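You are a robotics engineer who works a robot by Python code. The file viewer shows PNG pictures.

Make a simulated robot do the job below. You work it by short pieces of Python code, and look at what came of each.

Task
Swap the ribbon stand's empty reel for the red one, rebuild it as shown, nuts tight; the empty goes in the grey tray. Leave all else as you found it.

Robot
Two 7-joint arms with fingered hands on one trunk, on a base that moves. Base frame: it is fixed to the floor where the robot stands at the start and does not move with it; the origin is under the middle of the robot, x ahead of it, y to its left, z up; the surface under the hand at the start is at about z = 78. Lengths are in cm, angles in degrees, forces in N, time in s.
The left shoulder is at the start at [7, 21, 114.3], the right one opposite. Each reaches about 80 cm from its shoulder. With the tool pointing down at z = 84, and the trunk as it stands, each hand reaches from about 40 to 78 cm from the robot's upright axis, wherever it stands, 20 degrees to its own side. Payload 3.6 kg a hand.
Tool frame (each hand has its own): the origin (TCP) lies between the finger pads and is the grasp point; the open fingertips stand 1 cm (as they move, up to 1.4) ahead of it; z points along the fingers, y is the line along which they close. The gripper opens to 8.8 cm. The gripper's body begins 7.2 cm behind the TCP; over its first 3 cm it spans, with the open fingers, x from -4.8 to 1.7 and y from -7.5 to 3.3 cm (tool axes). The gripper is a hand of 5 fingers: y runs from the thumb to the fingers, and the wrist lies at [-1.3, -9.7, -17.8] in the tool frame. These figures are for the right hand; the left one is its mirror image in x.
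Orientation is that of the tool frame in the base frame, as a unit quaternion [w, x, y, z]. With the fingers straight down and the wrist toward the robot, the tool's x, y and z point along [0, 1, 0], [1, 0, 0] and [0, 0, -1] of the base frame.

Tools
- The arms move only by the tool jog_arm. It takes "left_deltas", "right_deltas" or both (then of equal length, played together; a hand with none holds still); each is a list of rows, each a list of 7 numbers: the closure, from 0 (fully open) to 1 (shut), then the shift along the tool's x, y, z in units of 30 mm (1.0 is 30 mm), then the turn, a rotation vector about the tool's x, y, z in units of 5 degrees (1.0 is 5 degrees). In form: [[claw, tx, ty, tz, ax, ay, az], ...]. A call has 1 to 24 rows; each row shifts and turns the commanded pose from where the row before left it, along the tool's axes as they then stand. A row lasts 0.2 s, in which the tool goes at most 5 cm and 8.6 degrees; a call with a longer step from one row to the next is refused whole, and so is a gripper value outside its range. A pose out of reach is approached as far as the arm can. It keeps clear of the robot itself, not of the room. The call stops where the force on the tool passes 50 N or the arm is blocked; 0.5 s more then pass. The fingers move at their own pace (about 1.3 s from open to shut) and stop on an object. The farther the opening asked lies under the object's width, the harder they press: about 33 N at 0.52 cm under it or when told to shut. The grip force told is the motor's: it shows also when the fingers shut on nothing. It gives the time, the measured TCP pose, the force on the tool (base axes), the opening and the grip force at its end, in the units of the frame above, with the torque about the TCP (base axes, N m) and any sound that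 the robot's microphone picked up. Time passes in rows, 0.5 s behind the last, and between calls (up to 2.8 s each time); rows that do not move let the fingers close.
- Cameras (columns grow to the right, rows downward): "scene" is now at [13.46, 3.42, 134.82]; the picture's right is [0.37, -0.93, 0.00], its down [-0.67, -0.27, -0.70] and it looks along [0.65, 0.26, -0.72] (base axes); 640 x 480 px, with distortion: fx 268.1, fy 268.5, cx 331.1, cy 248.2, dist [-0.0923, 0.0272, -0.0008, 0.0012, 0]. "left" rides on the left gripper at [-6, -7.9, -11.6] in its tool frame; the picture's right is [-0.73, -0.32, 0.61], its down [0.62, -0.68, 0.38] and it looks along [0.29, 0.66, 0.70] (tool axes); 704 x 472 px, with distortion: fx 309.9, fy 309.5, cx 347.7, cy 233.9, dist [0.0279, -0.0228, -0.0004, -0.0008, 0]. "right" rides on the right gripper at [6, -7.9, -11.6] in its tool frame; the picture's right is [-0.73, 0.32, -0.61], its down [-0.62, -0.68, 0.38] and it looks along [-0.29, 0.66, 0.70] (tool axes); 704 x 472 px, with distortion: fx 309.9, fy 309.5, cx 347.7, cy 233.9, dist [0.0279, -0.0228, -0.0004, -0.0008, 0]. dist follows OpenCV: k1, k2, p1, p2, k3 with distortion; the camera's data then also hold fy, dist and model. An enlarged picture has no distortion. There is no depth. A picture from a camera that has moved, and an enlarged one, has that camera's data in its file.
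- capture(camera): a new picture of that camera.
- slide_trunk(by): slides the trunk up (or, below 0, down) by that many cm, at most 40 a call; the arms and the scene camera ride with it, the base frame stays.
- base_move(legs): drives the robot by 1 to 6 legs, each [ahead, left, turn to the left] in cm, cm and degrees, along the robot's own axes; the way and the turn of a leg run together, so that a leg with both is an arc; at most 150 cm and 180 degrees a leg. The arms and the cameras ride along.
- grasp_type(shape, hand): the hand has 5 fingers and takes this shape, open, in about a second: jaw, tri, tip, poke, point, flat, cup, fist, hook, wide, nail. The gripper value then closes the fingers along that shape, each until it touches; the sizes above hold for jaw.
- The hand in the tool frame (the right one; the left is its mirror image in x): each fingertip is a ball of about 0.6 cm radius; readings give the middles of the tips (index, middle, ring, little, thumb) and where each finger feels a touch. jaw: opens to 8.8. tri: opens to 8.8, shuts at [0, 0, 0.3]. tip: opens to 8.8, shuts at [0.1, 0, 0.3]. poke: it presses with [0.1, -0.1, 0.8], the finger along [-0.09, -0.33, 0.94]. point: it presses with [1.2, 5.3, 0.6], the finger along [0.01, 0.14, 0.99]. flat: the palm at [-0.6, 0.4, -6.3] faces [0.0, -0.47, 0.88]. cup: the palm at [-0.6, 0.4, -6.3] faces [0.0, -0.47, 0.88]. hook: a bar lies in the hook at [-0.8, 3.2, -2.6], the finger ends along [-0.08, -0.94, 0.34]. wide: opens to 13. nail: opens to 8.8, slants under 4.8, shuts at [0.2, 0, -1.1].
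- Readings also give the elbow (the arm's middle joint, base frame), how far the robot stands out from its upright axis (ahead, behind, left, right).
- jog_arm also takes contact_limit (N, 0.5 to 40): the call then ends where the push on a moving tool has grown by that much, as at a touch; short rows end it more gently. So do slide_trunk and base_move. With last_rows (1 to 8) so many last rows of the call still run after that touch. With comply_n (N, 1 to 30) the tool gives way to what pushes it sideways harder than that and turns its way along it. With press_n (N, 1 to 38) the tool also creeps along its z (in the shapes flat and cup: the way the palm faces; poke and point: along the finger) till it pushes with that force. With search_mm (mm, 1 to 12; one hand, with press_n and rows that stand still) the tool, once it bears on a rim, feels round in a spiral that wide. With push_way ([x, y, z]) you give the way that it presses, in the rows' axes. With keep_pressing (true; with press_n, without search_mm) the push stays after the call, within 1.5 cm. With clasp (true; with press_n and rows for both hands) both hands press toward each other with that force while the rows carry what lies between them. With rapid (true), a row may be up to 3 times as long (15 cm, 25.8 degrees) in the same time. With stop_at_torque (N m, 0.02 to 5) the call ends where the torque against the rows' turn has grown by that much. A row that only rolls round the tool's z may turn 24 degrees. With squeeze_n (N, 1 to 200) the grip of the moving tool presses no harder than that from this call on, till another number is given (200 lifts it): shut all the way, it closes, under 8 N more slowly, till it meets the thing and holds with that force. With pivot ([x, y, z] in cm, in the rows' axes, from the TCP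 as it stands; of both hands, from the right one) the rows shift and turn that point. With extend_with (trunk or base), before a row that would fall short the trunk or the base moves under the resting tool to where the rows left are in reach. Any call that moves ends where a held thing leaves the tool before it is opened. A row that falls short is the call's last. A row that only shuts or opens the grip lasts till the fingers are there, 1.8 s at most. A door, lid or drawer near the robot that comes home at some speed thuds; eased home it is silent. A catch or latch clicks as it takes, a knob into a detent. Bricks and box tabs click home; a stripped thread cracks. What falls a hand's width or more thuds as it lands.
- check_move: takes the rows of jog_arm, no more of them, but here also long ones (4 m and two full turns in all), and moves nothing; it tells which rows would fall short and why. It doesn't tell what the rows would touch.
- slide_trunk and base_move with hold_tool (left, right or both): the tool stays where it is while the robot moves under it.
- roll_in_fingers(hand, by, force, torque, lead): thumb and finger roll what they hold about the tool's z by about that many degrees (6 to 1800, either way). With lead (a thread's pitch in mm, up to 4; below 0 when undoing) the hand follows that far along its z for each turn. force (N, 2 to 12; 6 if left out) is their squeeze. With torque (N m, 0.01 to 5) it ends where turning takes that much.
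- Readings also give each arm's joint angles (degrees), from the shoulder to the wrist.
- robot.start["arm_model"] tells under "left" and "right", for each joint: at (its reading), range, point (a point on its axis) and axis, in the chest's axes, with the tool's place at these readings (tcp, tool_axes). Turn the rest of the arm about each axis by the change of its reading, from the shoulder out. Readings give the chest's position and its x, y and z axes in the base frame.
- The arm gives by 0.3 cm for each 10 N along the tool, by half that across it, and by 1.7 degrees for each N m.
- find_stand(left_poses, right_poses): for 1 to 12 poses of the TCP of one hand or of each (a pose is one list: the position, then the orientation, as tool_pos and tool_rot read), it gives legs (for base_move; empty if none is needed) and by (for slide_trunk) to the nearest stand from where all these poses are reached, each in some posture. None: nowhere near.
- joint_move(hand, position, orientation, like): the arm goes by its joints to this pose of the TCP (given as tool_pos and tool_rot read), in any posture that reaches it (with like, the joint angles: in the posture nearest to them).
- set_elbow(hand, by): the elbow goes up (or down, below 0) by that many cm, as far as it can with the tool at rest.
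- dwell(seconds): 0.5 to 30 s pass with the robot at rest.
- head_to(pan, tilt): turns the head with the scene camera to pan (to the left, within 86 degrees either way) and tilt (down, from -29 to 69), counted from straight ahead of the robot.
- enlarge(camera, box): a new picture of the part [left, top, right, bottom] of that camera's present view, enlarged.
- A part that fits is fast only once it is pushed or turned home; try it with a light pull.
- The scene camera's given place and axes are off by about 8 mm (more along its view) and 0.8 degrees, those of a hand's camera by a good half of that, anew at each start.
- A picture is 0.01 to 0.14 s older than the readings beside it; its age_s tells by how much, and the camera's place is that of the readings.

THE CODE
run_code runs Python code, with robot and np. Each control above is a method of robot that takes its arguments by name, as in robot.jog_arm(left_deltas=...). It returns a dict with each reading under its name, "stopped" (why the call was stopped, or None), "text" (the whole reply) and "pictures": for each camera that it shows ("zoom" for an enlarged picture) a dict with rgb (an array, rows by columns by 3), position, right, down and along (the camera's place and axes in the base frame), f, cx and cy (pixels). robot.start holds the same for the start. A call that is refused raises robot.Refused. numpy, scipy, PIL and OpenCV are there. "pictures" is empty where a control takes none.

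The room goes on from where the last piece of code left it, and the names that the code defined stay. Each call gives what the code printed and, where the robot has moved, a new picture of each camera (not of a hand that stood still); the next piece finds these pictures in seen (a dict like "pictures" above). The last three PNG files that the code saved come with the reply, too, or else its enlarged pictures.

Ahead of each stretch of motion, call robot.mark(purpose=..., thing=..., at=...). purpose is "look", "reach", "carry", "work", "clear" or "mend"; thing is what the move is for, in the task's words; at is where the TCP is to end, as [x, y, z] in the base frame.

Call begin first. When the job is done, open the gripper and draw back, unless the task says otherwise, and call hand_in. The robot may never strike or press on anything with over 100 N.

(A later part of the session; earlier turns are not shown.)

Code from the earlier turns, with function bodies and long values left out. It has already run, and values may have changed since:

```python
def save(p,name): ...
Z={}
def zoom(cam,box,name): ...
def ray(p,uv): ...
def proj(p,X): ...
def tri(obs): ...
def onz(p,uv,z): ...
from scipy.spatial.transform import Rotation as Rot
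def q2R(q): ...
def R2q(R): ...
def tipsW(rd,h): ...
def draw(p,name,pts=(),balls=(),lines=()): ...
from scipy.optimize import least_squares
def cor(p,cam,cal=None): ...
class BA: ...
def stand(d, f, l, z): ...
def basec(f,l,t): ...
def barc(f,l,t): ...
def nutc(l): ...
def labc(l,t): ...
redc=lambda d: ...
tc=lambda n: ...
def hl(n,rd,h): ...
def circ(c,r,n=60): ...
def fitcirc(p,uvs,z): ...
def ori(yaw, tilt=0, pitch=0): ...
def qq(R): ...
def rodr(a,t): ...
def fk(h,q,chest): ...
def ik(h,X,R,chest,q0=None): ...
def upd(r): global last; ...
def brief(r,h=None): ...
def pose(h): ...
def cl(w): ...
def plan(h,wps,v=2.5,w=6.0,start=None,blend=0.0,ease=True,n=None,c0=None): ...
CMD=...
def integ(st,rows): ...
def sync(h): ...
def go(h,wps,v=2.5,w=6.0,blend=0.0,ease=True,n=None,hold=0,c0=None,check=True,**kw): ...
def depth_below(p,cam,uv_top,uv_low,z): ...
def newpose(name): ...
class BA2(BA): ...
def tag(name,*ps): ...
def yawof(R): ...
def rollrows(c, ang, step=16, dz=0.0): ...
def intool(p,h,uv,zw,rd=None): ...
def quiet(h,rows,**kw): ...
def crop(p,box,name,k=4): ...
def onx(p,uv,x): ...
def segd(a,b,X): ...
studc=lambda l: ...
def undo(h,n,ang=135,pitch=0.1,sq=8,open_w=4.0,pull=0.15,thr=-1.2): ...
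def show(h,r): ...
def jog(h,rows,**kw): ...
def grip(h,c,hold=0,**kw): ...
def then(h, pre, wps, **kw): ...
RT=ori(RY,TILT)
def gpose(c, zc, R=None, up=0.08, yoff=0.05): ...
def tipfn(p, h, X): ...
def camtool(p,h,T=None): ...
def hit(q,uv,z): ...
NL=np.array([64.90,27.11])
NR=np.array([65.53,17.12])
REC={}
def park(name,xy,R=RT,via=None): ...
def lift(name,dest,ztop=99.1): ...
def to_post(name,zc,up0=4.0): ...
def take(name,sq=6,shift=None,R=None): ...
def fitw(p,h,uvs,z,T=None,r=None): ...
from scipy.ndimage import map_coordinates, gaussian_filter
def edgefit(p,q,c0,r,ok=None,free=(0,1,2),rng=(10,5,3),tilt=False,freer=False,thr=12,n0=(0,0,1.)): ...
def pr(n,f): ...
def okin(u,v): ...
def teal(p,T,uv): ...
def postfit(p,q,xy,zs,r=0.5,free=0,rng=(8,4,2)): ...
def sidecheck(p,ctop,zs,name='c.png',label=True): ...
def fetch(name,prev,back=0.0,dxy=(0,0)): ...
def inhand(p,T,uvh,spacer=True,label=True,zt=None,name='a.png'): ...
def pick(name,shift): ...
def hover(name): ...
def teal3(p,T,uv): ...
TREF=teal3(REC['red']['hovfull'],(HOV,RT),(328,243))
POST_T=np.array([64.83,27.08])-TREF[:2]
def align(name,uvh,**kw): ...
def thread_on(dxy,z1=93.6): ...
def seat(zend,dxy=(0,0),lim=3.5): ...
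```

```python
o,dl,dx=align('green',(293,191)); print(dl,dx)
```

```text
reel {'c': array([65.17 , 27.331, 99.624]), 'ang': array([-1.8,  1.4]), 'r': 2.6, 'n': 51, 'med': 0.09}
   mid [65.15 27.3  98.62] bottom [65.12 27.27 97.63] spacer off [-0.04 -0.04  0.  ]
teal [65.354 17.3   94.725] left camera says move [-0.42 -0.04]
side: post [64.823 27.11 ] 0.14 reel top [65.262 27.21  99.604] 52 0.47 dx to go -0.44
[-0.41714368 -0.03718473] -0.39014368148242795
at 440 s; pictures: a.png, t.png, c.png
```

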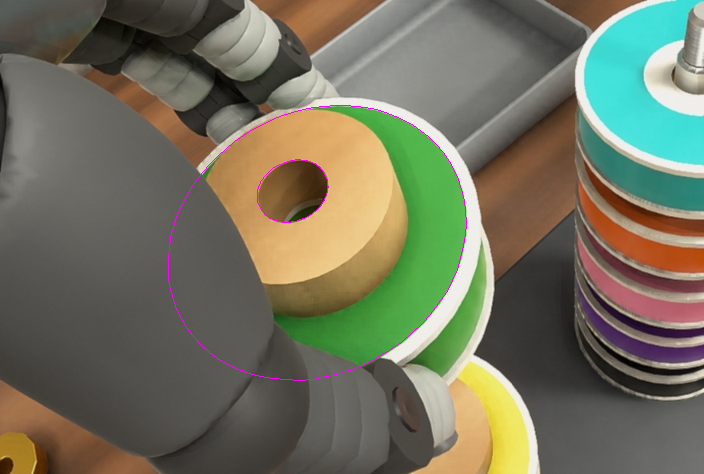

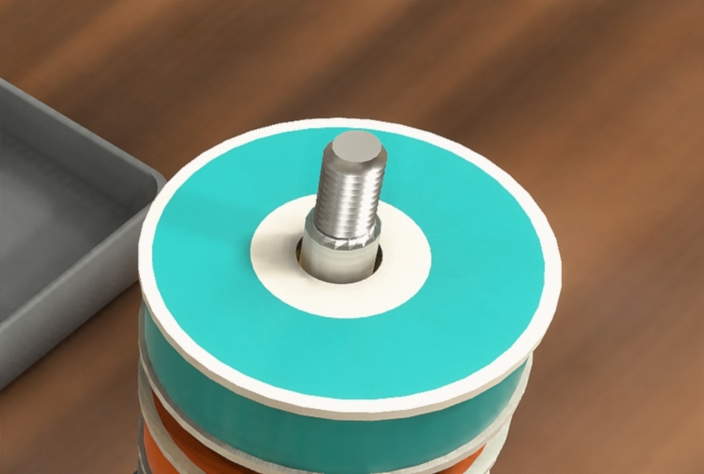

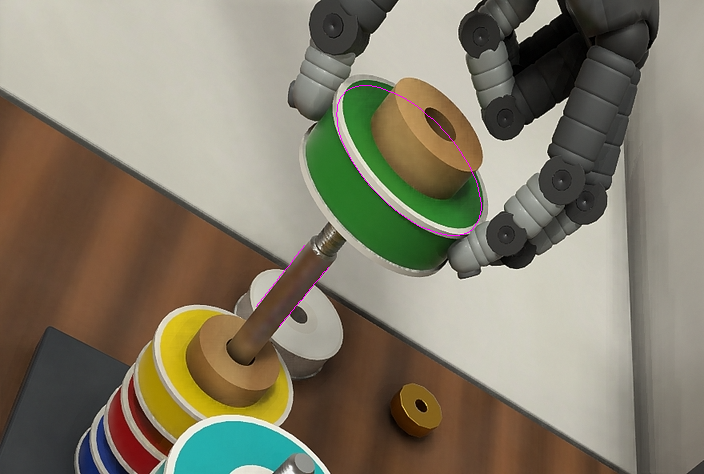

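```python
r=thread_on((-0.35,-0.09),z1=93.8)
if CMD['left'][0][2]<94.5: r=seat(90.8)
```

```text
t 444.4 left pos [64.6  27.16 93.91] yaw,pitch,tilt -15.2 -0.1 24.2 F [-0.6, -1.5, -0.3] T [-0.02, -0.01, 0.04] w 4.9 gf 6.1 q [88.4, 56.3, -95.5, 111.5, 74.2, -41.9, 54.6] elb [38.77, 60.18, 113.15] chest z 113.84
    left_fingertips: [[-0.83, 3.1, 0.42], [0.7, 3.19, 0.36], [2.07, -0.39, -5.5], [3.04, -0.54, -5.89], [0.09, -2.96, 0.39]]
    left_touch: [[-0.58, 2.68, 0.26], [0.54, 2.78, 0.28], -, -, [0.12, -2.5, 0.19]]
   STOPPED: stopped in row 19 (left hand): the force on the tool changed by as much as was asked; the commanded pose now l
    cmd [64.63 27.12 93.92] meas-cmd [-0.03  0.04 -0.01] [-0.2 -0.  -0.2]
t 447.4 left pos [64.7  27.23 90.35] yaw,pitch,tilt -15.0 -0.1 24.2 F [0.4, -0.1, 0.8] T [0.01, -0.02, 0.04] w 4.23 gf 6.2 q [83.8, 55.6, -96.5, 110.0, 69.4, -38.4, 55.6] elb [38.6, 59.97, 111.42] chest z 113.84
    left_fingertips: [[-0.86, 2.8, 0.34], [0.73, 2.86, 0.27], [2.07, -0.39, -5.5], [3.04, -0.54, -5.89], [-0.13, -2.67, 0.23]]
    left_touch: [[-0.62, 2.66, 0.33], [0.72, 2.82, 0.29], -, -, [-0.04, -2.45, 0.23]]
    heard: thud
   STOPPED: stopped in row 10 (right hand): the held thing left the tool; the commanded pose is now the measured one
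    cmd [64.63 27.12 90.35] meas-cmd [0.07 0.11 0.  ] [-0.2 -0.  -0. ]
at 448 s; pictures: scene, right, left, a.png, b.png
```

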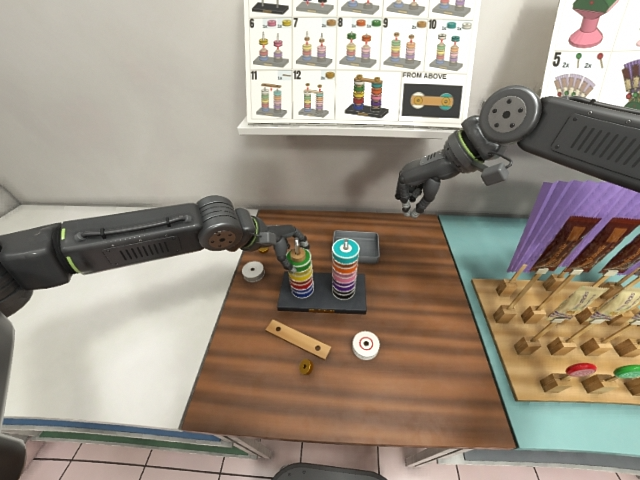

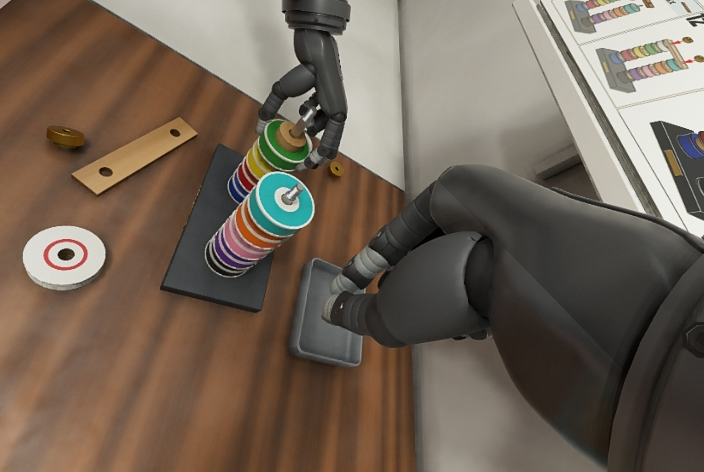

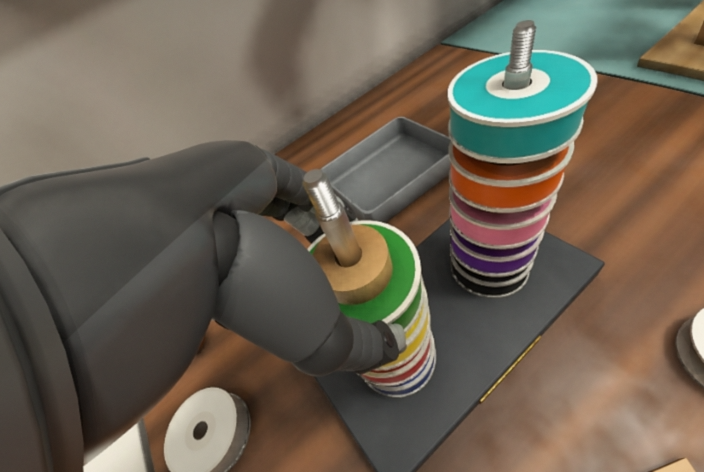

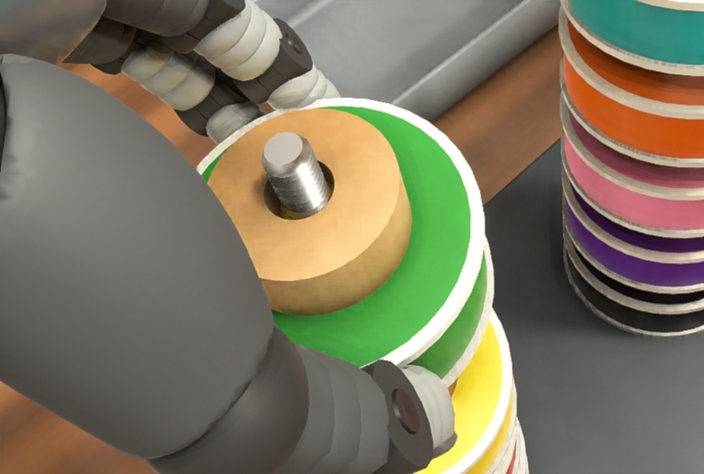

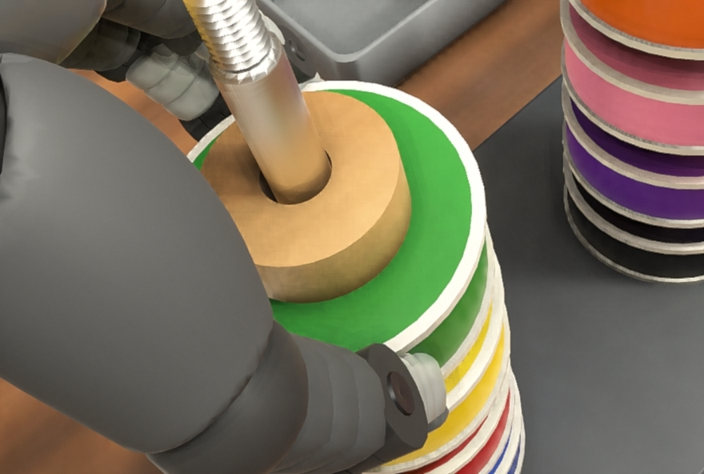

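```python
r=robot.capture(camera='scene'); print(r['text']); save(r['pictures']['scene'],'a.png')
zoom('scene',[250,310,400,420],'b'); zoom('right',[0,80,220,300],'c')
```

```text
taken
at 448 s; pictures: a.png, b.png, c.png
```

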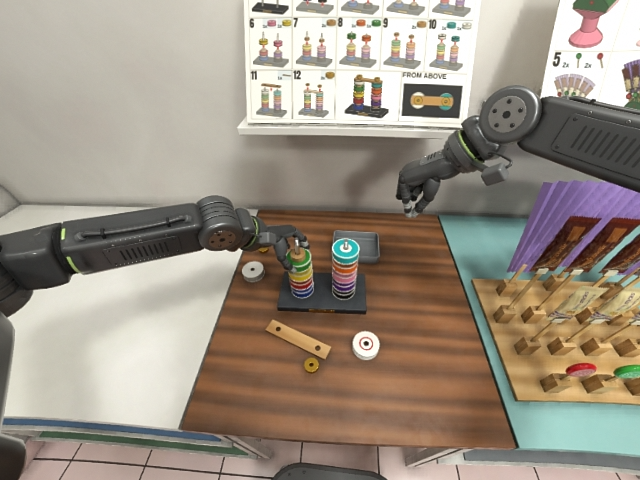

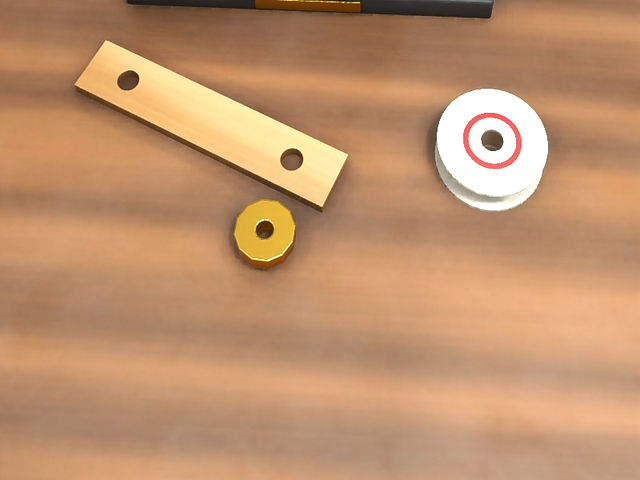

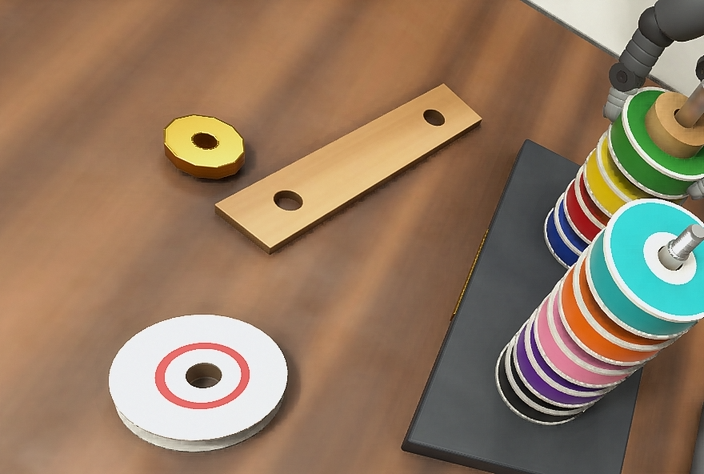

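```python
CMD['left']=(np.array([64.68,27.19,90.35]),RT.copy())
PW=cl(6.8)
r=fetch('white','green',dxy=(-0.12,0.08))
zoom('scene',[285,335,345,385],'c')
```

```text
t 450.8 left pos [66.27 32.94 92.27] yaw,pitch,tilt -15.2 -0.1 24.2 F [0.4, -0.3, 0.8] T [-0.03, 0.05, 0.01] w 7.59 gf 0.0 q [85.2, 61.6, -94.3, 105.5, 84.5, -39.1, 37.8] elb [35.97, 61.67, 112.44] chest z 113.8
    left_fingertips: [[-0.8, 4.43, 0.34], [0.76, 4.38, 0.25], [2.02, -0.64, -4.69], [3.0, -0.63, -5.24], [0.01, -4.46, 0.12]]
    cmd [66.23 32.99 92.55] meas-cmd [ 0.04 -0.05 -0.28] [-0.2 -0.  -0.2]
t 453.8 left pos [69.67 41.14 79.35] yaw,pitch,tilt -15.2 -0.1 24.2 F [-0.2, 0.1, 0.4] T [0.02, 0.0, -0.03] w 6.88 gf 0.0 q [67.2, 57.2, -90.9, 80.0, 107.9, -29.1, -1.5] elb [36.36, 60.45, 106.32] chest z 113.87
    left_fingertips: [[-0.66, 3.95, 0.32], [0.74, 3.95, 0.35], [2.02, -0.64, -4.69], [3.0, -0.63, -5.24], [-0.01, -4.06, 0.24]]
    cmd [69.46 41.18 79.45] meas-cmd [ 0.21 -0.04 -0.1 ] [-0.2 -0.  -0.2]
at 454 s; pictures: scene, left, b.png, c.png
```

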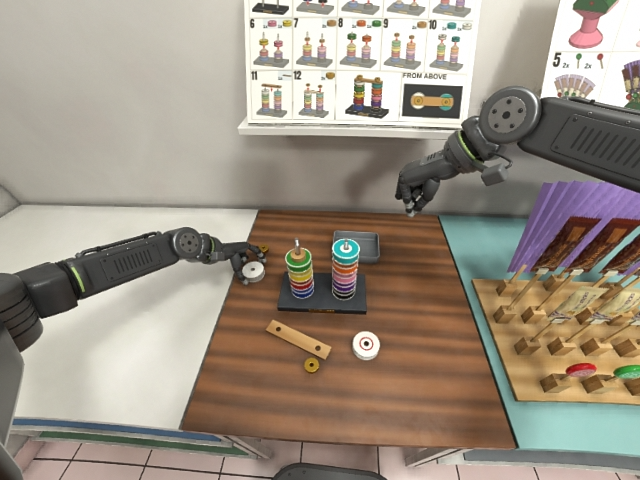

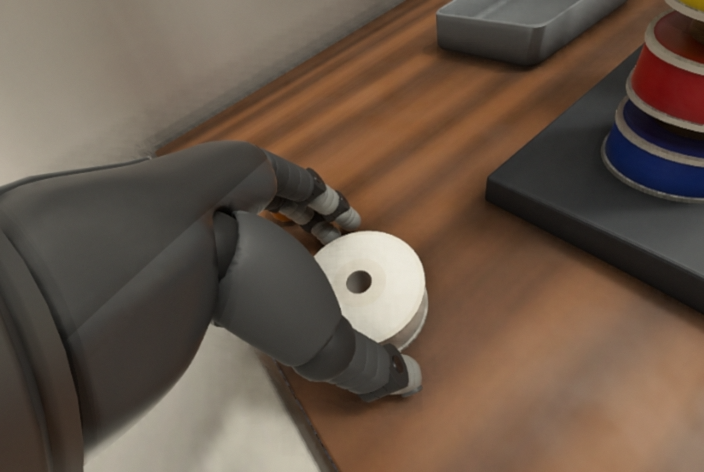

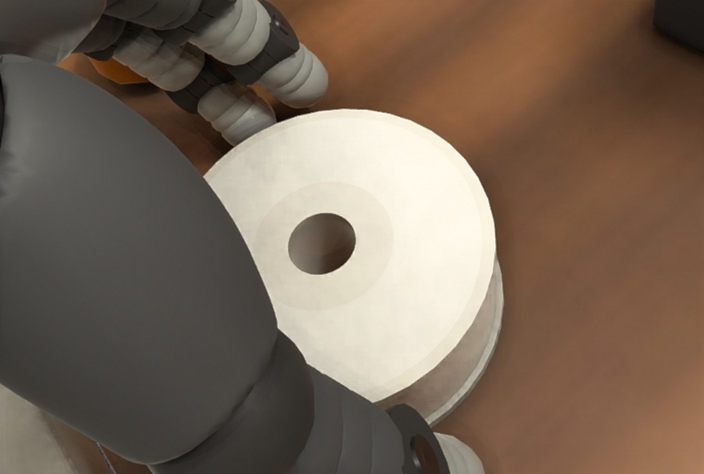

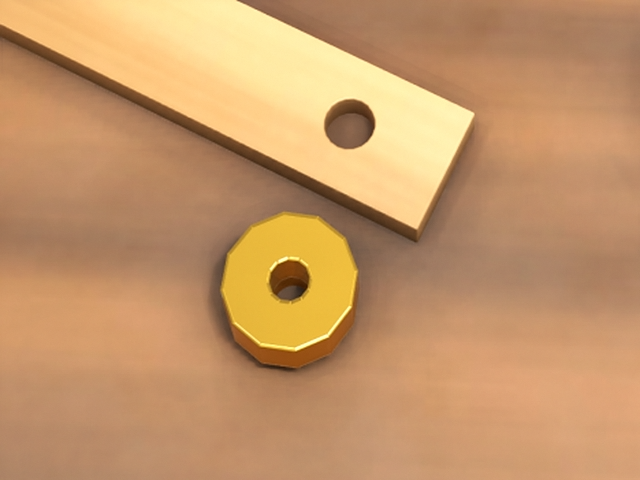

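```python
CMD['left']=(CMD['left'][0]+[0.1,-0.03,-0.13],CMD['left'][1])
r=pick('white',np.array([-0.06,0,0.05]))
r=hover('white')
```

```text
t 458.9 left pos [69.46 41.1  79.33] yaw,pitch,tilt -15.2 -0.1 24.2 F [-0.6, 0.2, 0.1] T [-0.02, 0.0, 0.0] w 4.81 gf 6.0 q [67.1, 57.4, -90.8, 80.1, 107.9, -29.1, -1.6] elb [36.53, 60.13, 106.58] chest z 113.87
    left_mean force: [0.1, -0.18, -0.02]
    left_fingertips: [[-0.75, 2.62, 0.23], [0.69, 2.81, 0.32], [2.07, -0.57, -4.83], [3.04, -0.71, -5.44], [0.02, -3.38, 0.27]]
    left_touch: [[-0.53, 2.2, 0.2], [0.6, 2.37, 0.32], -, -, [0.12, -2.97, 0.19]]
    cmd [69.5  41.15 79.37] meas-cmd [-0.04 -0.05 -0.04] [-0.2 -0.  -0.2]
t 463.3 left pos [64.99 27.29 99.15] yaw,pitch,tilt -15.0 -0.1 24.2 F [0.5, 0.5, -1.3] T [0.0, -0.03, 0.01] w 4.77 gf 6.3 q [94.4, 56.4, -93.2, 111.4, 81.6, -47.3, 52.3] elb [38.42, 59.84, 115.08] chest z 113.91
    left_fingertips: [[-0.69, 2.53, 0.31], [0.78, 2.67, 0.31], [2.13, -0.53, -5.44], [3.04, -0.59, -5.91], [0.02, -3.38, 0.27]]
    left_touch: [[-0.56, 2.16, 0.32], [0.68, 2.23, 0.36], -, -, [0.03, -3.1, 0.22]]
    cmd [64.98 27.21 99.1 ] meas-cmd [0.01 0.08 0.05] [-0.2 -0.  -0. ]
at 464 s; pictures: scene, left, b.png, c.png
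```

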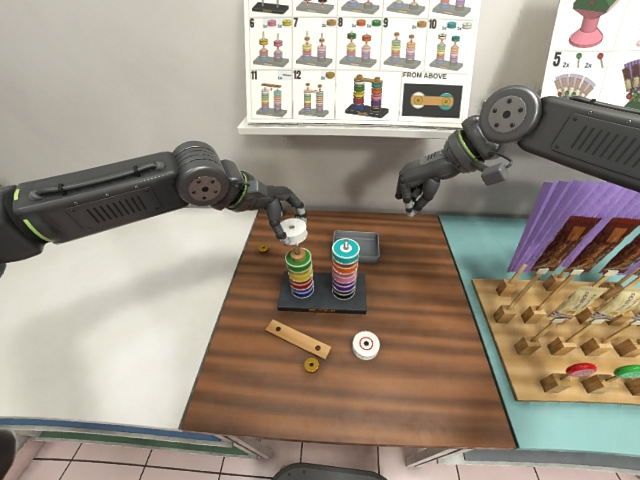

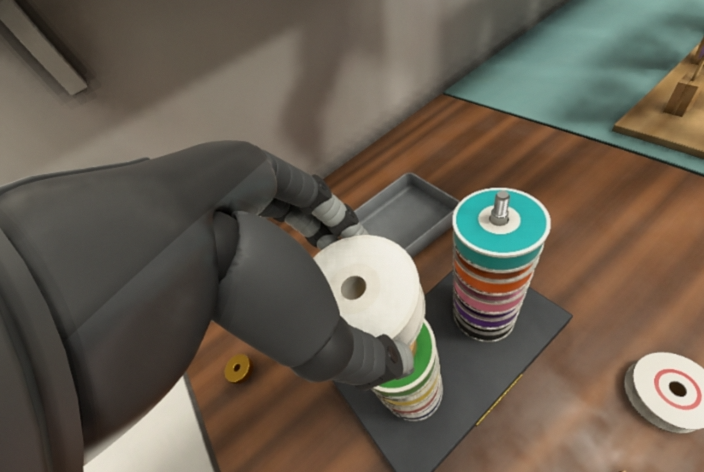

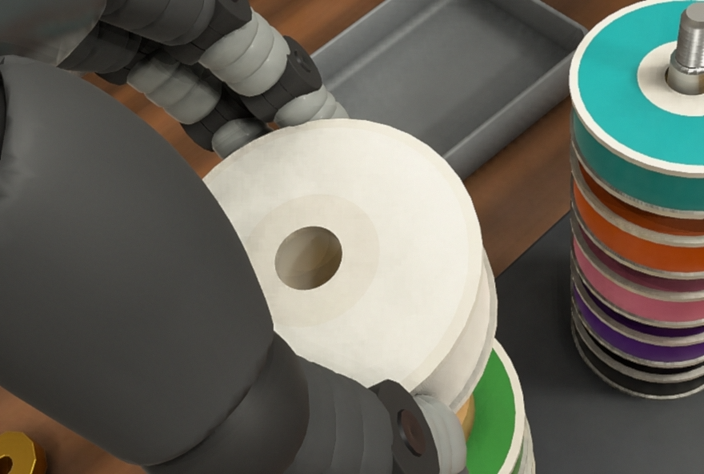

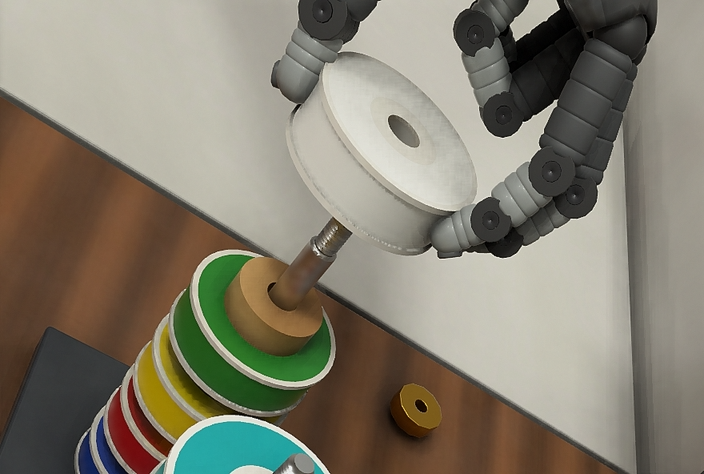

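```python
def multifit(p,q,c0,specs,rng=(6,4,3,2),ang0=(0,0)):
    im=gaussian_filter(p['rgb'].astype(float),(1.0,1.0,0)); H,W=im.shape[:2]; x=np.r_[c0,ang0].astype(float); t=np.linspace(0,2*np.pi,120,endpoint=False)
    def pts(x,r,dz,t): return x[:3]+Rot.from_rotvec(np.radians([x[3],x[4],0])).apply(np.stack([r*np.cos(t),r*np.sin(t),dz+0*t],1))
    for R_ in rng:
        D=[]
        for r,dz,ok,thr in specs:
            uv=proj(q,pts(x,r,dz,t)); tg=proj(q,pts(x,r,dz,t+0.01))-uv; nr=np.stack([tg[:,1],-tg[:,0]],1); nr/=np.linalg.norm(nr,axis=1)[:,None]; s=np.arange(-R_-1,R_+1.01,0.5); E=[];T=[];N=[]
            for i in range(len(t)):
                u,v=uv[i]
                if not(3<u<W-3 and 3<v<H-3) or not ok(u,v): continue
                L=uv[i]+np.outer(s,nr[i]); val=np.stack([map_coordinates(im[...,k],[L[:,1],L[:,0]],order=1,mode='nearest') for k in range(3)],1)
                g=np.linalg.norm(val[4:]-val[:-4],axis=1); j=int(np.argmax(g))
                if g[j]<thr or j in(0,len(g)-1): continue
                E.append(uv[i]+nr[i]*s[j+2]);T.append(t[i]);N.append(nr[i])
            if E: D.append((r,dz,np.array(E),np.array(T),np.array(N)))
        o=least_squares(lambda x:np.concatenate([((proj(q,pts(x,r,dz,T))-E)*N).sum(1) for r,dz,E,T,N in D]),x,loss='cauchy',f_scale=0.8); x=o.x
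    return x,[pts(x,r,dz,np.linspace(0,2*np.pi,80)) for r,dz,_,_ in specs],[len(k[2]) for k in D],np.median(np.abs(o.fun))
p=REC['white']['hov']; q=camtool(p,'left',CMD['left'])
x,L,n,m=multifit(p,q,hit(q,(308.5,258),99.7),[(0.575,0,okin,8),(1.2,0,okin,2),(2.8,0,lambda u,v:okin(u,v) and v<240,15),(2.8,-2.0,lambda u,v:u>484 and v>255 and v<345,10)],rng=(10,7,5,3,2),ang0=(-6,0))
nrm=Rot.from_rotvec(np.radians([x[3],x[4],0])).apply([0,0,1.]); print(x.round(2),n,m,'mid',(x[:3]-nrm).round(2),'bottom',(x[:3]-2*nrm).round(2)); draw(q,'a.png',lines=L)
pt=zoom('left',[440,160,570,270],'t'); qt=camtool(pt,'left',CMD['left']); t=teal3(pt,CMD['left'],tuple(proj(qt,TREF)[0]+[0,6])); post=t[:2]+POST_T; print(t,post)
ps=REC['white']['side']; qs=cor(ps,'right'); off=np.r_[np.array([64.82,27.11])-post,TREF[2]-t[2]]
draw(qs,'c.png',lines=[l+off for l in L])
```

```text
[64.7  27.69 99.71 -2.5   1.11] [120, 83, 44, 10] 0.007670805924425626 mid [64.68 27.65 98.71] bottom [64.66 27.6  97.72]
[65.508 17.064 94.273] [64.858 26.995]
at 466 s; pictures: a.png, t.png, c.png
```

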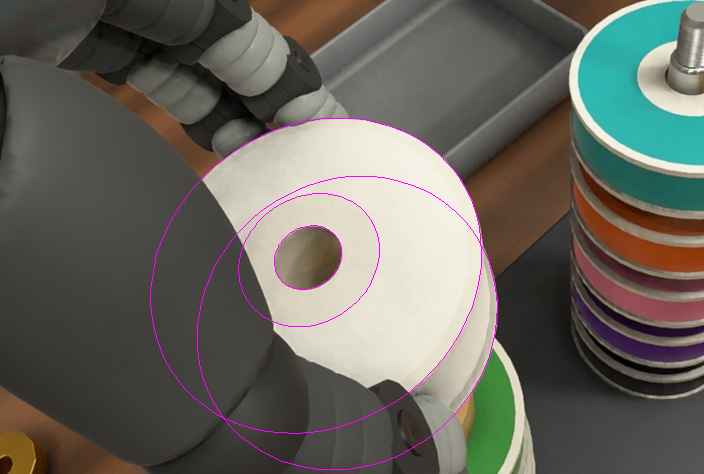

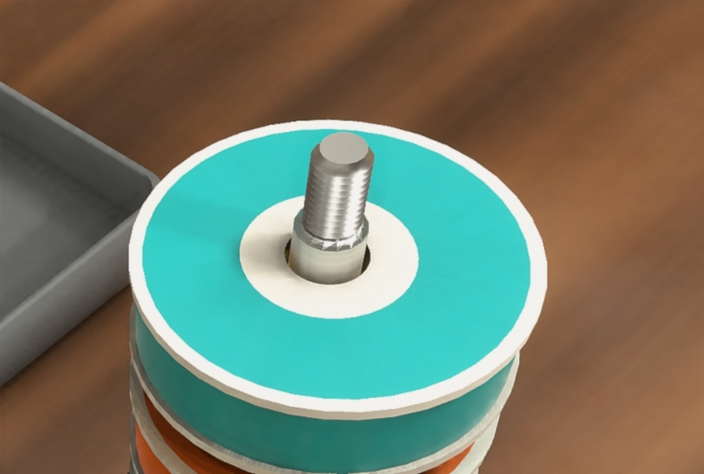

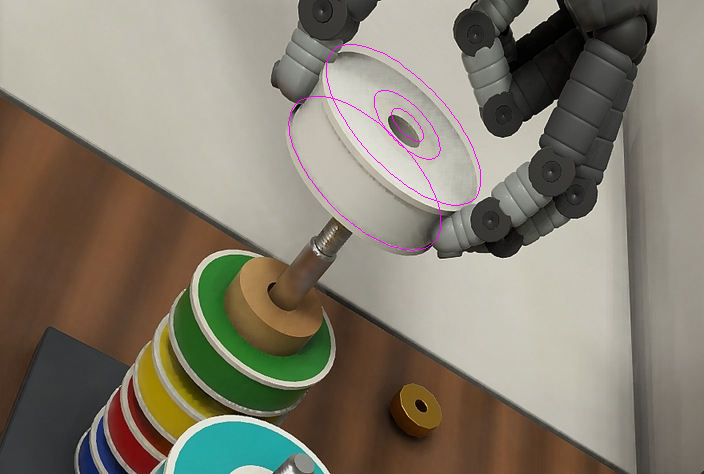

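```python
def teal3(p,T,uv):
    q=camtool(p,'left',T); ok=lambda u,v:not(abs(u-uv[0]-12)<45*p['f']/1300 and v<uv[1])
    f=edgefit(p,q,hit(q,uv,94.65),1.2,free=(0,1),rng=(12,6,3),ok=ok)
    return edgefit(p,q,f['c'],2.6,rng=(4,3,2),ok=ok)['c']
t=teal3(pt,CMD['left'],(329,256)); post=t[:2]+POST_T; bot=x[:3]-2*nrm; print(t,post,'move',(post-bot[:2]).round(2))
off=np.r_[np.array([64.82,27.11])-post,TREF[2]-t[2]]
draw(qs,'c.png',lines=[l+off for l in L])
```

```text
[65.508 17.064 94.274] [64.858 26.995] move [ 0.2  -0.61]
at 466 s; pictures: c.png
```

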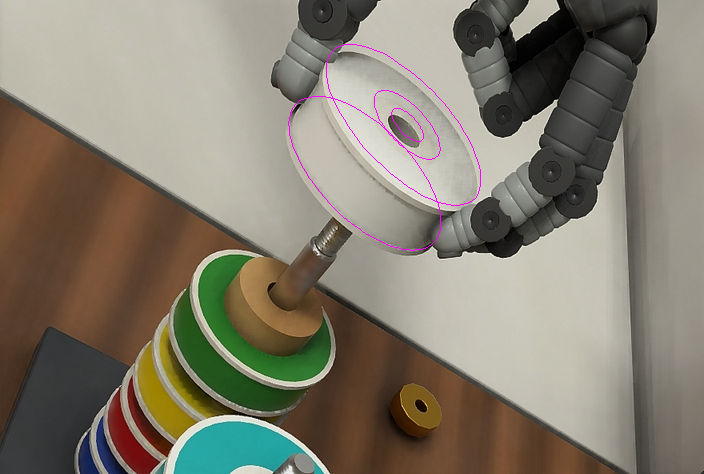

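```python
c=CMD['left'][0]+[0.15,-0.54,0]
r=go('left',[(c+[0,0,-0.25],None,1),([c[0],c[1],94.6],None,1)],v=0.3,ease=False,contact_limit=3.5)
if not r.get('stopped'): r=go('left',[([c[0],c[1],93.45],None,1)],v=0.2,ease=False,contact_limit=2.5)
zoom('left',[270,190,470,370],'a'); zoom('right',[250,60,380,210],'c')
```

```text
t 472.0 left pos [65.04 26.8  94.57] yaw,pitch,tilt -15.2 -0.1 24.2 F [-0.2, -0.2, -0.1] T [0.0, -0.02, 0.03] w 4.7 gf 6.1 q [89.0, 55.4, -94.8, 110.8, 75.1, -42.9, 54.5] elb [38.77, 59.65, 113.16] chest z 113.91
    left_fingertips: [[-0.77, 2.57, 0.37], [0.78, 2.67, 0.27], [2.09, -0.39, -5.46], [3.09, -0.5, -5.9], [0.02, -3.38, 0.27]]
    left_touch: [[-0.56, 2.07, 0.23], [0.67, 2.29, 0.33], -, -, [0.14, -3.02, 0.23]]
    cmd [65.13 26.67 94.6 ] meas-cmd [-0.09  0.13 -0.03] [-0.2 -0.  -0.2]
t 474.1 left pos [65.15 26.56 93.77] yaw,pitch,tilt -15.2 -0.1 24.2 F [0.2, 0.6, 0.0] T [-0.02, -0.01, -0.02] w 4.12 gf 5.6 q [87.9, 55.1, -95.0, 110.5, 73.8, -42.1, 54.9] elb [38.68, 59.71, 113.07] chest z 113.91
    left_fingertips: [[-0.81, 2.18, 0.34], [0.62, 2.59, 0.27], [2.23, -0.3, -5.48], [3.1, -0.43, -5.88], [0.04, -3.12, 0.3]]
    left_touch: [[-0.76, 2.12, 0.37], [0.54, 2.38, 0.68], -, -, [-0.04, -3.05, 0.25]]
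   STOPPED: stopped in row 6 (left hand): the force on the tool changed by as much as was asked; the commanded pose now li
    cmd [65.13 26.67 93.77] meas-cmd [ 0.02 -0.11  0.  ] [-0.2 -0.  -0.2]
at 474 s; pictures: scene, left, a.png, c.png
```

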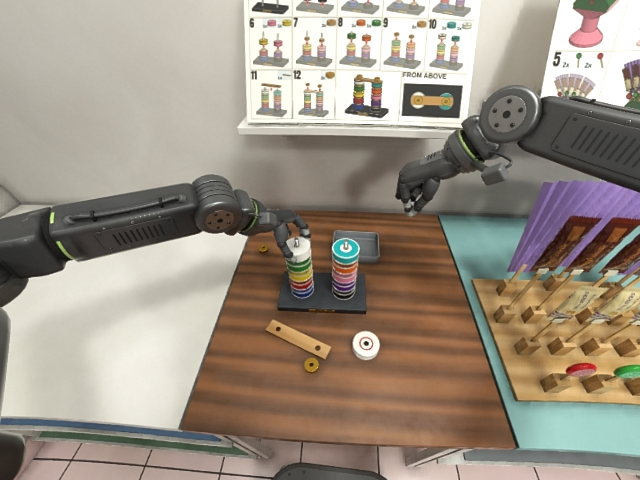

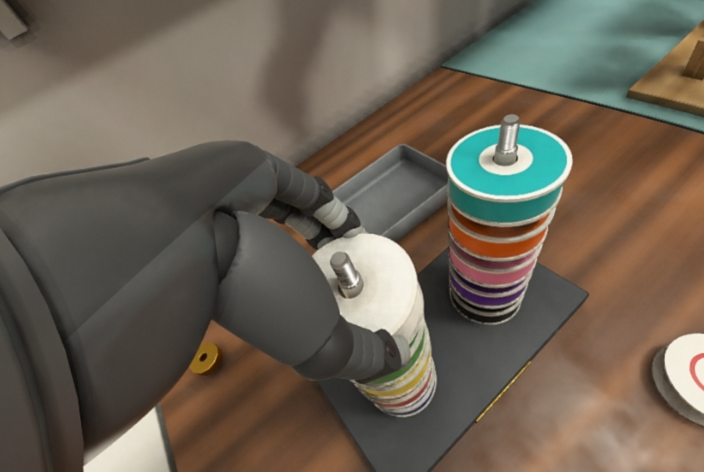

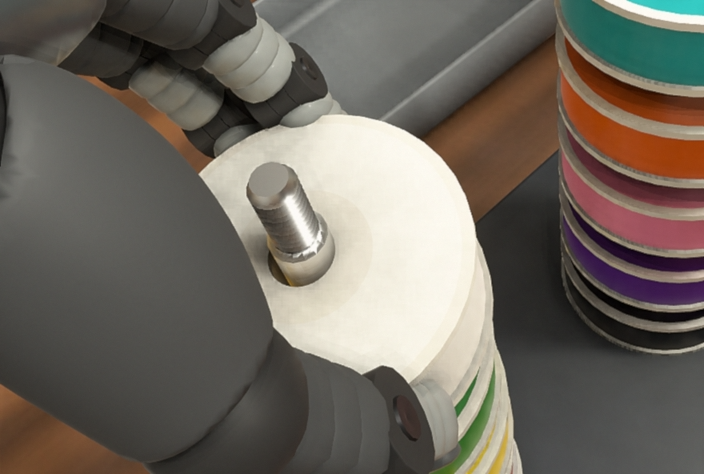

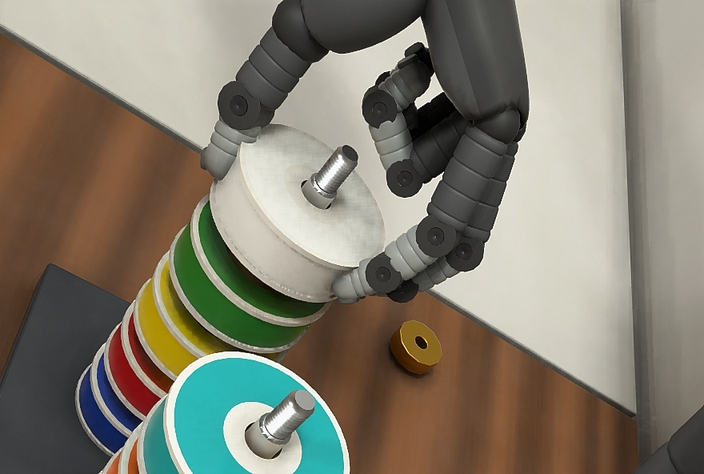

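```python
ps=zoom('scene',[255,310,390,385],'a'); pr_=zoom('right',[0,80,220,300],'b')
qs=cor(ps,'scene'); qr=cor(pr_,'right')
g={'holeL':([54.0,30.7],78.73,0.575),'holeR':([50.9,21.2],78.73,0.575),'nut':([47.9,22.2],79.5,0.43),'empty':([52.0,11.45],80.0,0.575)}
ini={'holeL':(434,117),'holeR':(288,200),'nut':(205,140),'empty':(203,375)}
for k,(xy,z,r_) in g.items():
    fr_=edgefit(pr_,qr,hit(qr,ini[k],z),r_,free=(0,1),rng=(6,3,2)); fs_=edgefit(ps,qs,fr_['c'],r_,free=(0,1),rng=(9,5,3,2))
    print(k,fr_['c'],fs_['c'],fs_['med'],tri([(qr,proj(qr,fr_['c'])[0]),(qs,proj(qs,fs_['c'])[0])]))
```

```text
holeL [54.008 30.917 78.73 ] [54.097 30.856 78.73 ] 0.18 (array([54.03, 30.82, 78.86]), [0.01, 0.01])
holeR [50.606 21.492 78.73 ] [50.706 21.467 78.73 ] 0.21 (array([50.64, 21.44, 78.85]), [0.02, 0.02])
nut [46.692 22.185 79.5  ] [46.79  22.198 79.5  ] 0.15 (array([46.74, 22.16, 79.59]), [0.03, 0.03])
empty [52.15  11.345 80.   ] [52.206 11.39  80.   ] 0.36 (array([52.17, 11.37, 80.03]), [0.03, 0.03])
at 474 s; pictures: a.png, b.png
```

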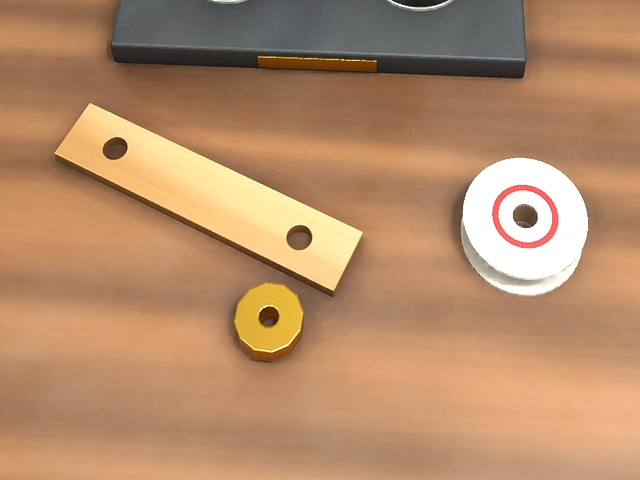

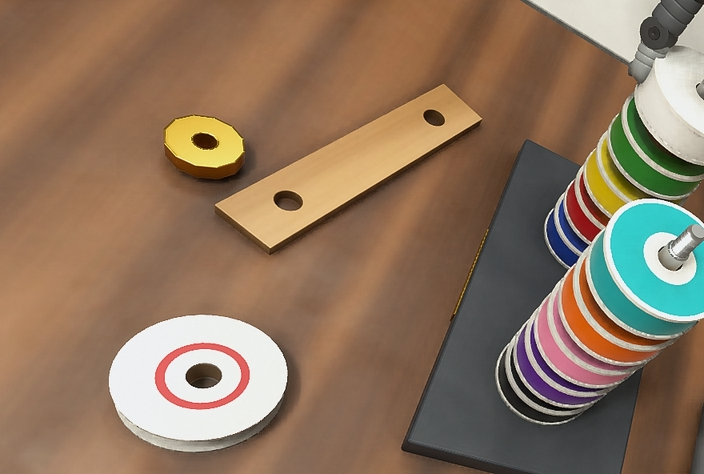

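```python
NUT2=np.array([46.74,22.17]); EMPTY=np.array([52.15,11.38])
BC=np.array([52.34,26.15]); RB=ori(-19.9); Gb=np.r_[BC+0.08*RB[:2,1],79.5]; c=CMD['left'][0]
robot.mark(purpose='clear',thing='white reel',at=list(c+[0,1,6]))
r=then('left',cl(7.6),[(c+[-0.2,0.5,3],RT,cl(7.6)),(c+[-1.5,1,6.3],ori(-16,20),cl(7.3))],v=[1.3,1.8],ease=False)
robot.mark(purpose='reach',thing='top bar',at=[Gb[0],Gb[1],79.0])
r=go('left',[([54.5,27,99.5],ori(-19,8),cl(6)),([52.4,26.2,93],RB,cl(4.8)),(Gb+[0,0,2.5],RB,cl(4.2)),(Gb,RB,cl(4.2))],v=[2.5,2.5,2.5,1.0],blend=1.0)
bar3=zoom('left',[290,120,600,400],'a')
```

```text
t 477.0 left pos [ 63.51  27.84 100.13] yaw,pitch,tilt -15.9 -0.1 20.1 F [0.9, 0.1, -0.2] T [0.02, 0.01, -0.01] w 7.26 gf 0.1 q [95.1, 57.8, -90.9, 115.3, 79.4, -52.5, 53.1] elb [37.54, 60.51, 115.22] chest z 113.91
    left_fingertips: [[-0.63, 4.2, 0.27], [0.72, 4.13, 0.22], [2.04, -0.63, -4.6], [3.05, -0.72, -5.19], [-0.06, -4.24, 0.35]]
    cmd [ 63.63  27.67 100.07] meas-cmd [-0.12  0.17  0.06] [-0.2 -0.1  0.1]
t 480.6 left pos [52.28 26.1  79.7 ] yaw,pitch,tilt -19.8 -0.1 0.4 F [0.8, -0.1, 0.4] T [-0.01, -0.04, 0.03] w 4.22 gf 0.0 q [73.5, 50.6, -109.5, 131.4, 21.2, -63.3, 81.7] elb [39.6, 57.92, 106.76] chest z 113.98
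    left_fingertips: [[-0.78, 2.71, 0.31], [0.71, 2.7, 0.27], [2.08, -0.54, -4.79], [3.07, -0.68, -5.14], [0.03, -2.84, 0.22]]
    cmd [52.42 26.12 79.5 ] meas-cmd [-0.14 -0.02  0.2 ] [-0.4 -0.   0.1]
at 481 s; pictures: scene, left, a.png
```

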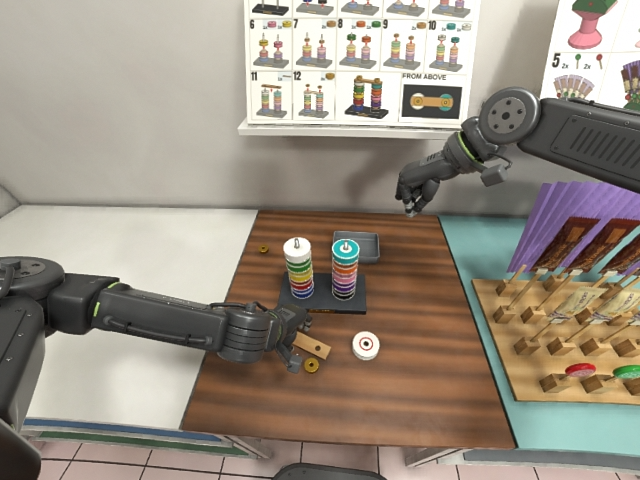

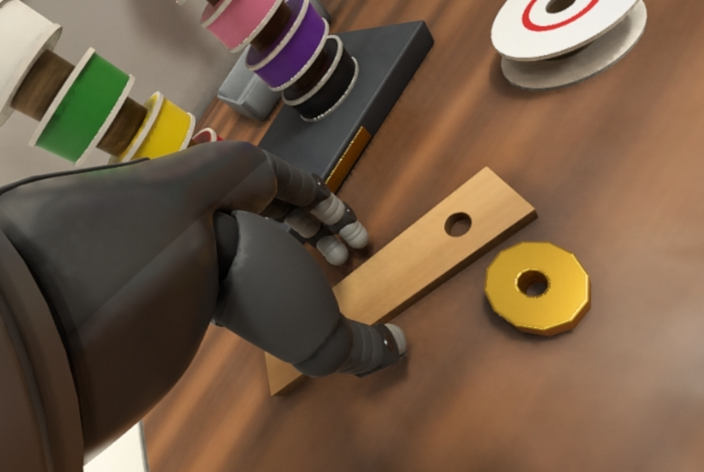

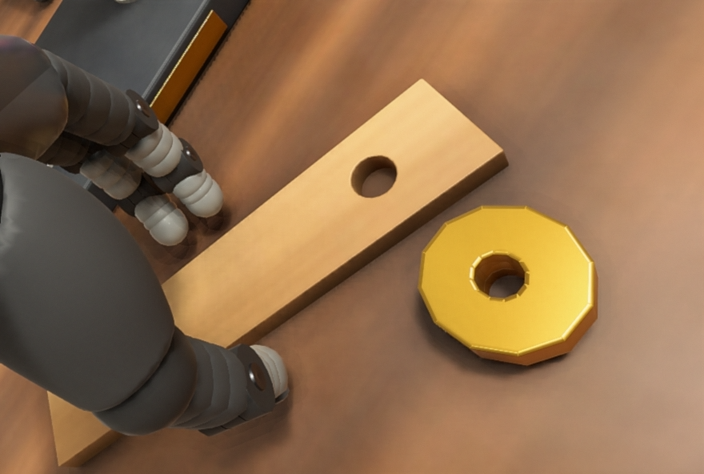

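```python
q=camtool(bar3,'left',CMD['left']); print(edgefit(bar3,q,hit(q,(374,176),78.72),0.575,rng=(4,2))['c'],edgefit(bar3,q,hit(q,(374,176),78.72),0.575,free=(0,1),rng=(4,2))['c'])
r=go('left',[(Gb+[0,0,-0.3],RB,cl(3.7)),(Gb+[0,0,-0.95],RB,cl(3.7))],v=[0.3,0.15],ease=False,contact_limit=3)
r=jog('left',[[cl(3.7),0,0,0,0,0,0]]*2+[[cl(3.1),0,0,0,0,0,0],[1,0,0,0,0,0,0],[1,0,0,0,0,0,0]],squeeze_n=8,press_n=4)
bar4=zoom('left',[290,120,600,400],'a')
```

```text
[50.673 21.595 78.762] [50.697 21.587 78.72 ]
t 484.7 left pos [52.26 26.07 79.03] yaw,pitch,tilt -19.8 -0.1 0.4 F [0.3, 0.9, 0.0] T [0.0, 0.0, -0.01] w 3.77 gf 0.0 q [74.3, 50.3, -111.1, 130.8, 20.5, -62.5, 82.8] elb [39.55, 57.93, 106.84] chest z 113.74
    left_fingertips: [[-0.78, 2.39, 0.35], [0.8, 2.63, 0.33], [2.1, -0.56, -4.63], [3.06, -0.67, -5.06], [0.03, -2.58, 0.17]]
   STOPPED: stopped in row 6 (left hand): the force on the tool changed by as much as was asked; the commanded pose now li
    cmd [52.42 26.12 79.03] meas-cmd [-0.16 -0.05  0.  ] [-0.4 -0.   0.1]
t 486.6 left pos [52.29 25.99 78.98] yaw,pitch,tilt -19.8 -0.1 0.3 F [-0.7, 0.4, 3.9] T [0.04, 0.1, 0.01] w 2.86 gf 7.9 q [74.2, 50.2, -111.0, 130.6, 20.6, -62.4, 82.7] elb [39.76, 57.88, 106.94] chest z 113.82
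    left_mean force: [-0.44, 0.31, 3.83]
    left_fingertips: [[-0.67, 1.83, 0.32], [0.66, 1.87, 0.3], [2.11, -0.69, -5.25], [3.01, -0.73, -5.66], [-0.02, -1.84, 0.2]]
    left_touch: [[-0.7, 1.48, 0.25], [0.74, 1.49, 0.33], -, -, [-0.18, -1.84, 0.46]]
    cmd [52.42 26.12 79.03] meas-cmd [-0.13 -0.13 -0.05] [-0.3  0.1  0.1]
at 487 s; pictures: scene, left, a.png
```

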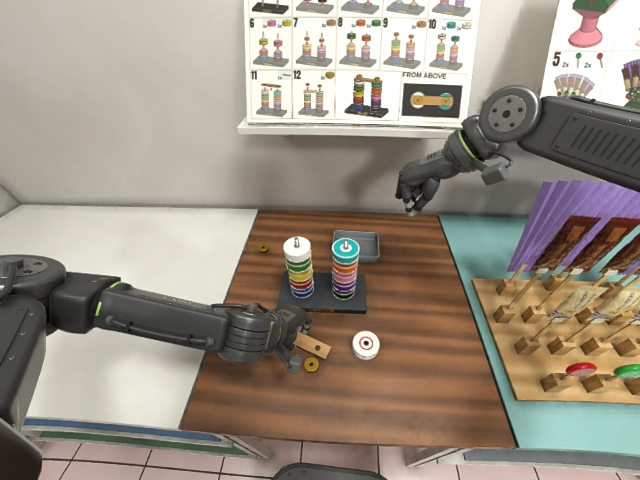

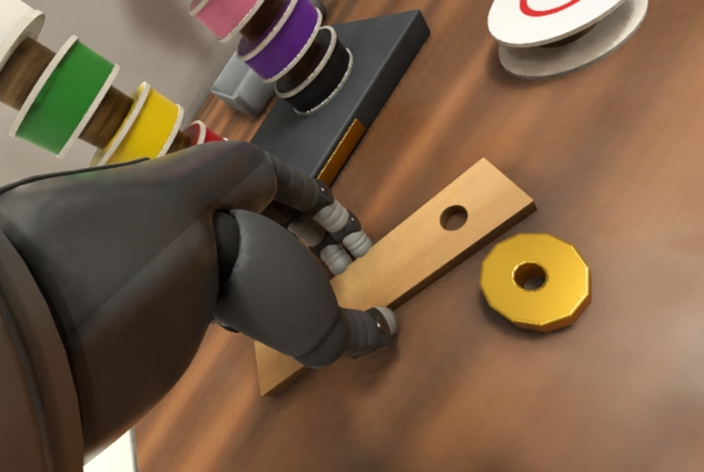

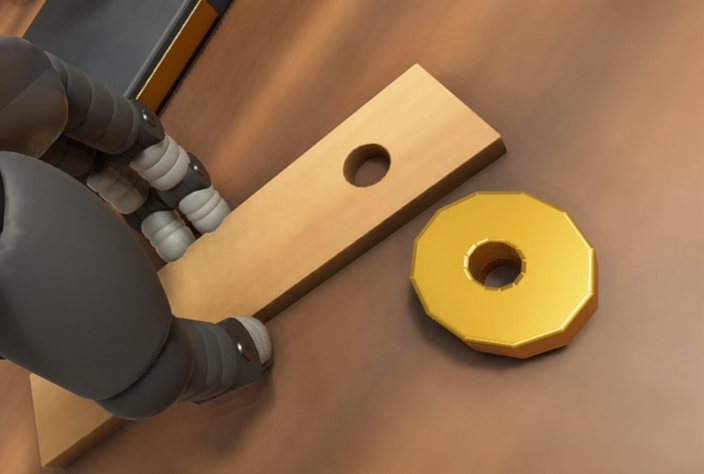

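```python
sync('left'); CMD['left']=(np.array([52.29,26.05,78.93]),RB)
robot.mark(purpose='carry',thing='top bar',at=[*((NL+NR)/2),95.5])
c=CMD['left'][0]
r=go('left',[(c+[0,0,2.4],RB,1)],v=0.7,ease=False)
bar5=zoom('left',[290,120,600,400],'a')
```

```text
t 488.4 left pos [52.27 26.14 81.2 ] yaw,pitch,tilt -19.8 -0.1 0.4 F [0.5, -0.1, -0.3] T [0.03, -0.01, 0.01] w 2.83 gf 8.1 q [76.6, 51.3, -109.5, 133.3, 24.2, -64.1, 81.3] elb [39.37, 58.51, 108.03] chest z 113.81
    left_fingertips: [[-0.67, 1.83, 0.32], [0.66, 1.87, 0.3], [2.13, -0.38, -5.53], [3.17, -0.48, -5.94], [-0.02, -1.84, 0.2]]
    left_touch: [[-0.71, 1.53, 0.32], [0.77, 1.49, 0.32], -, -, [0.02, -1.46, 0.19]]
    cmd [52.29 26.05 81.33] meas-cmd [-0.02  0.09 -0.13] [-0.4 -0.   0.1]
at 489 s; pictures: scene, left, a.png
```

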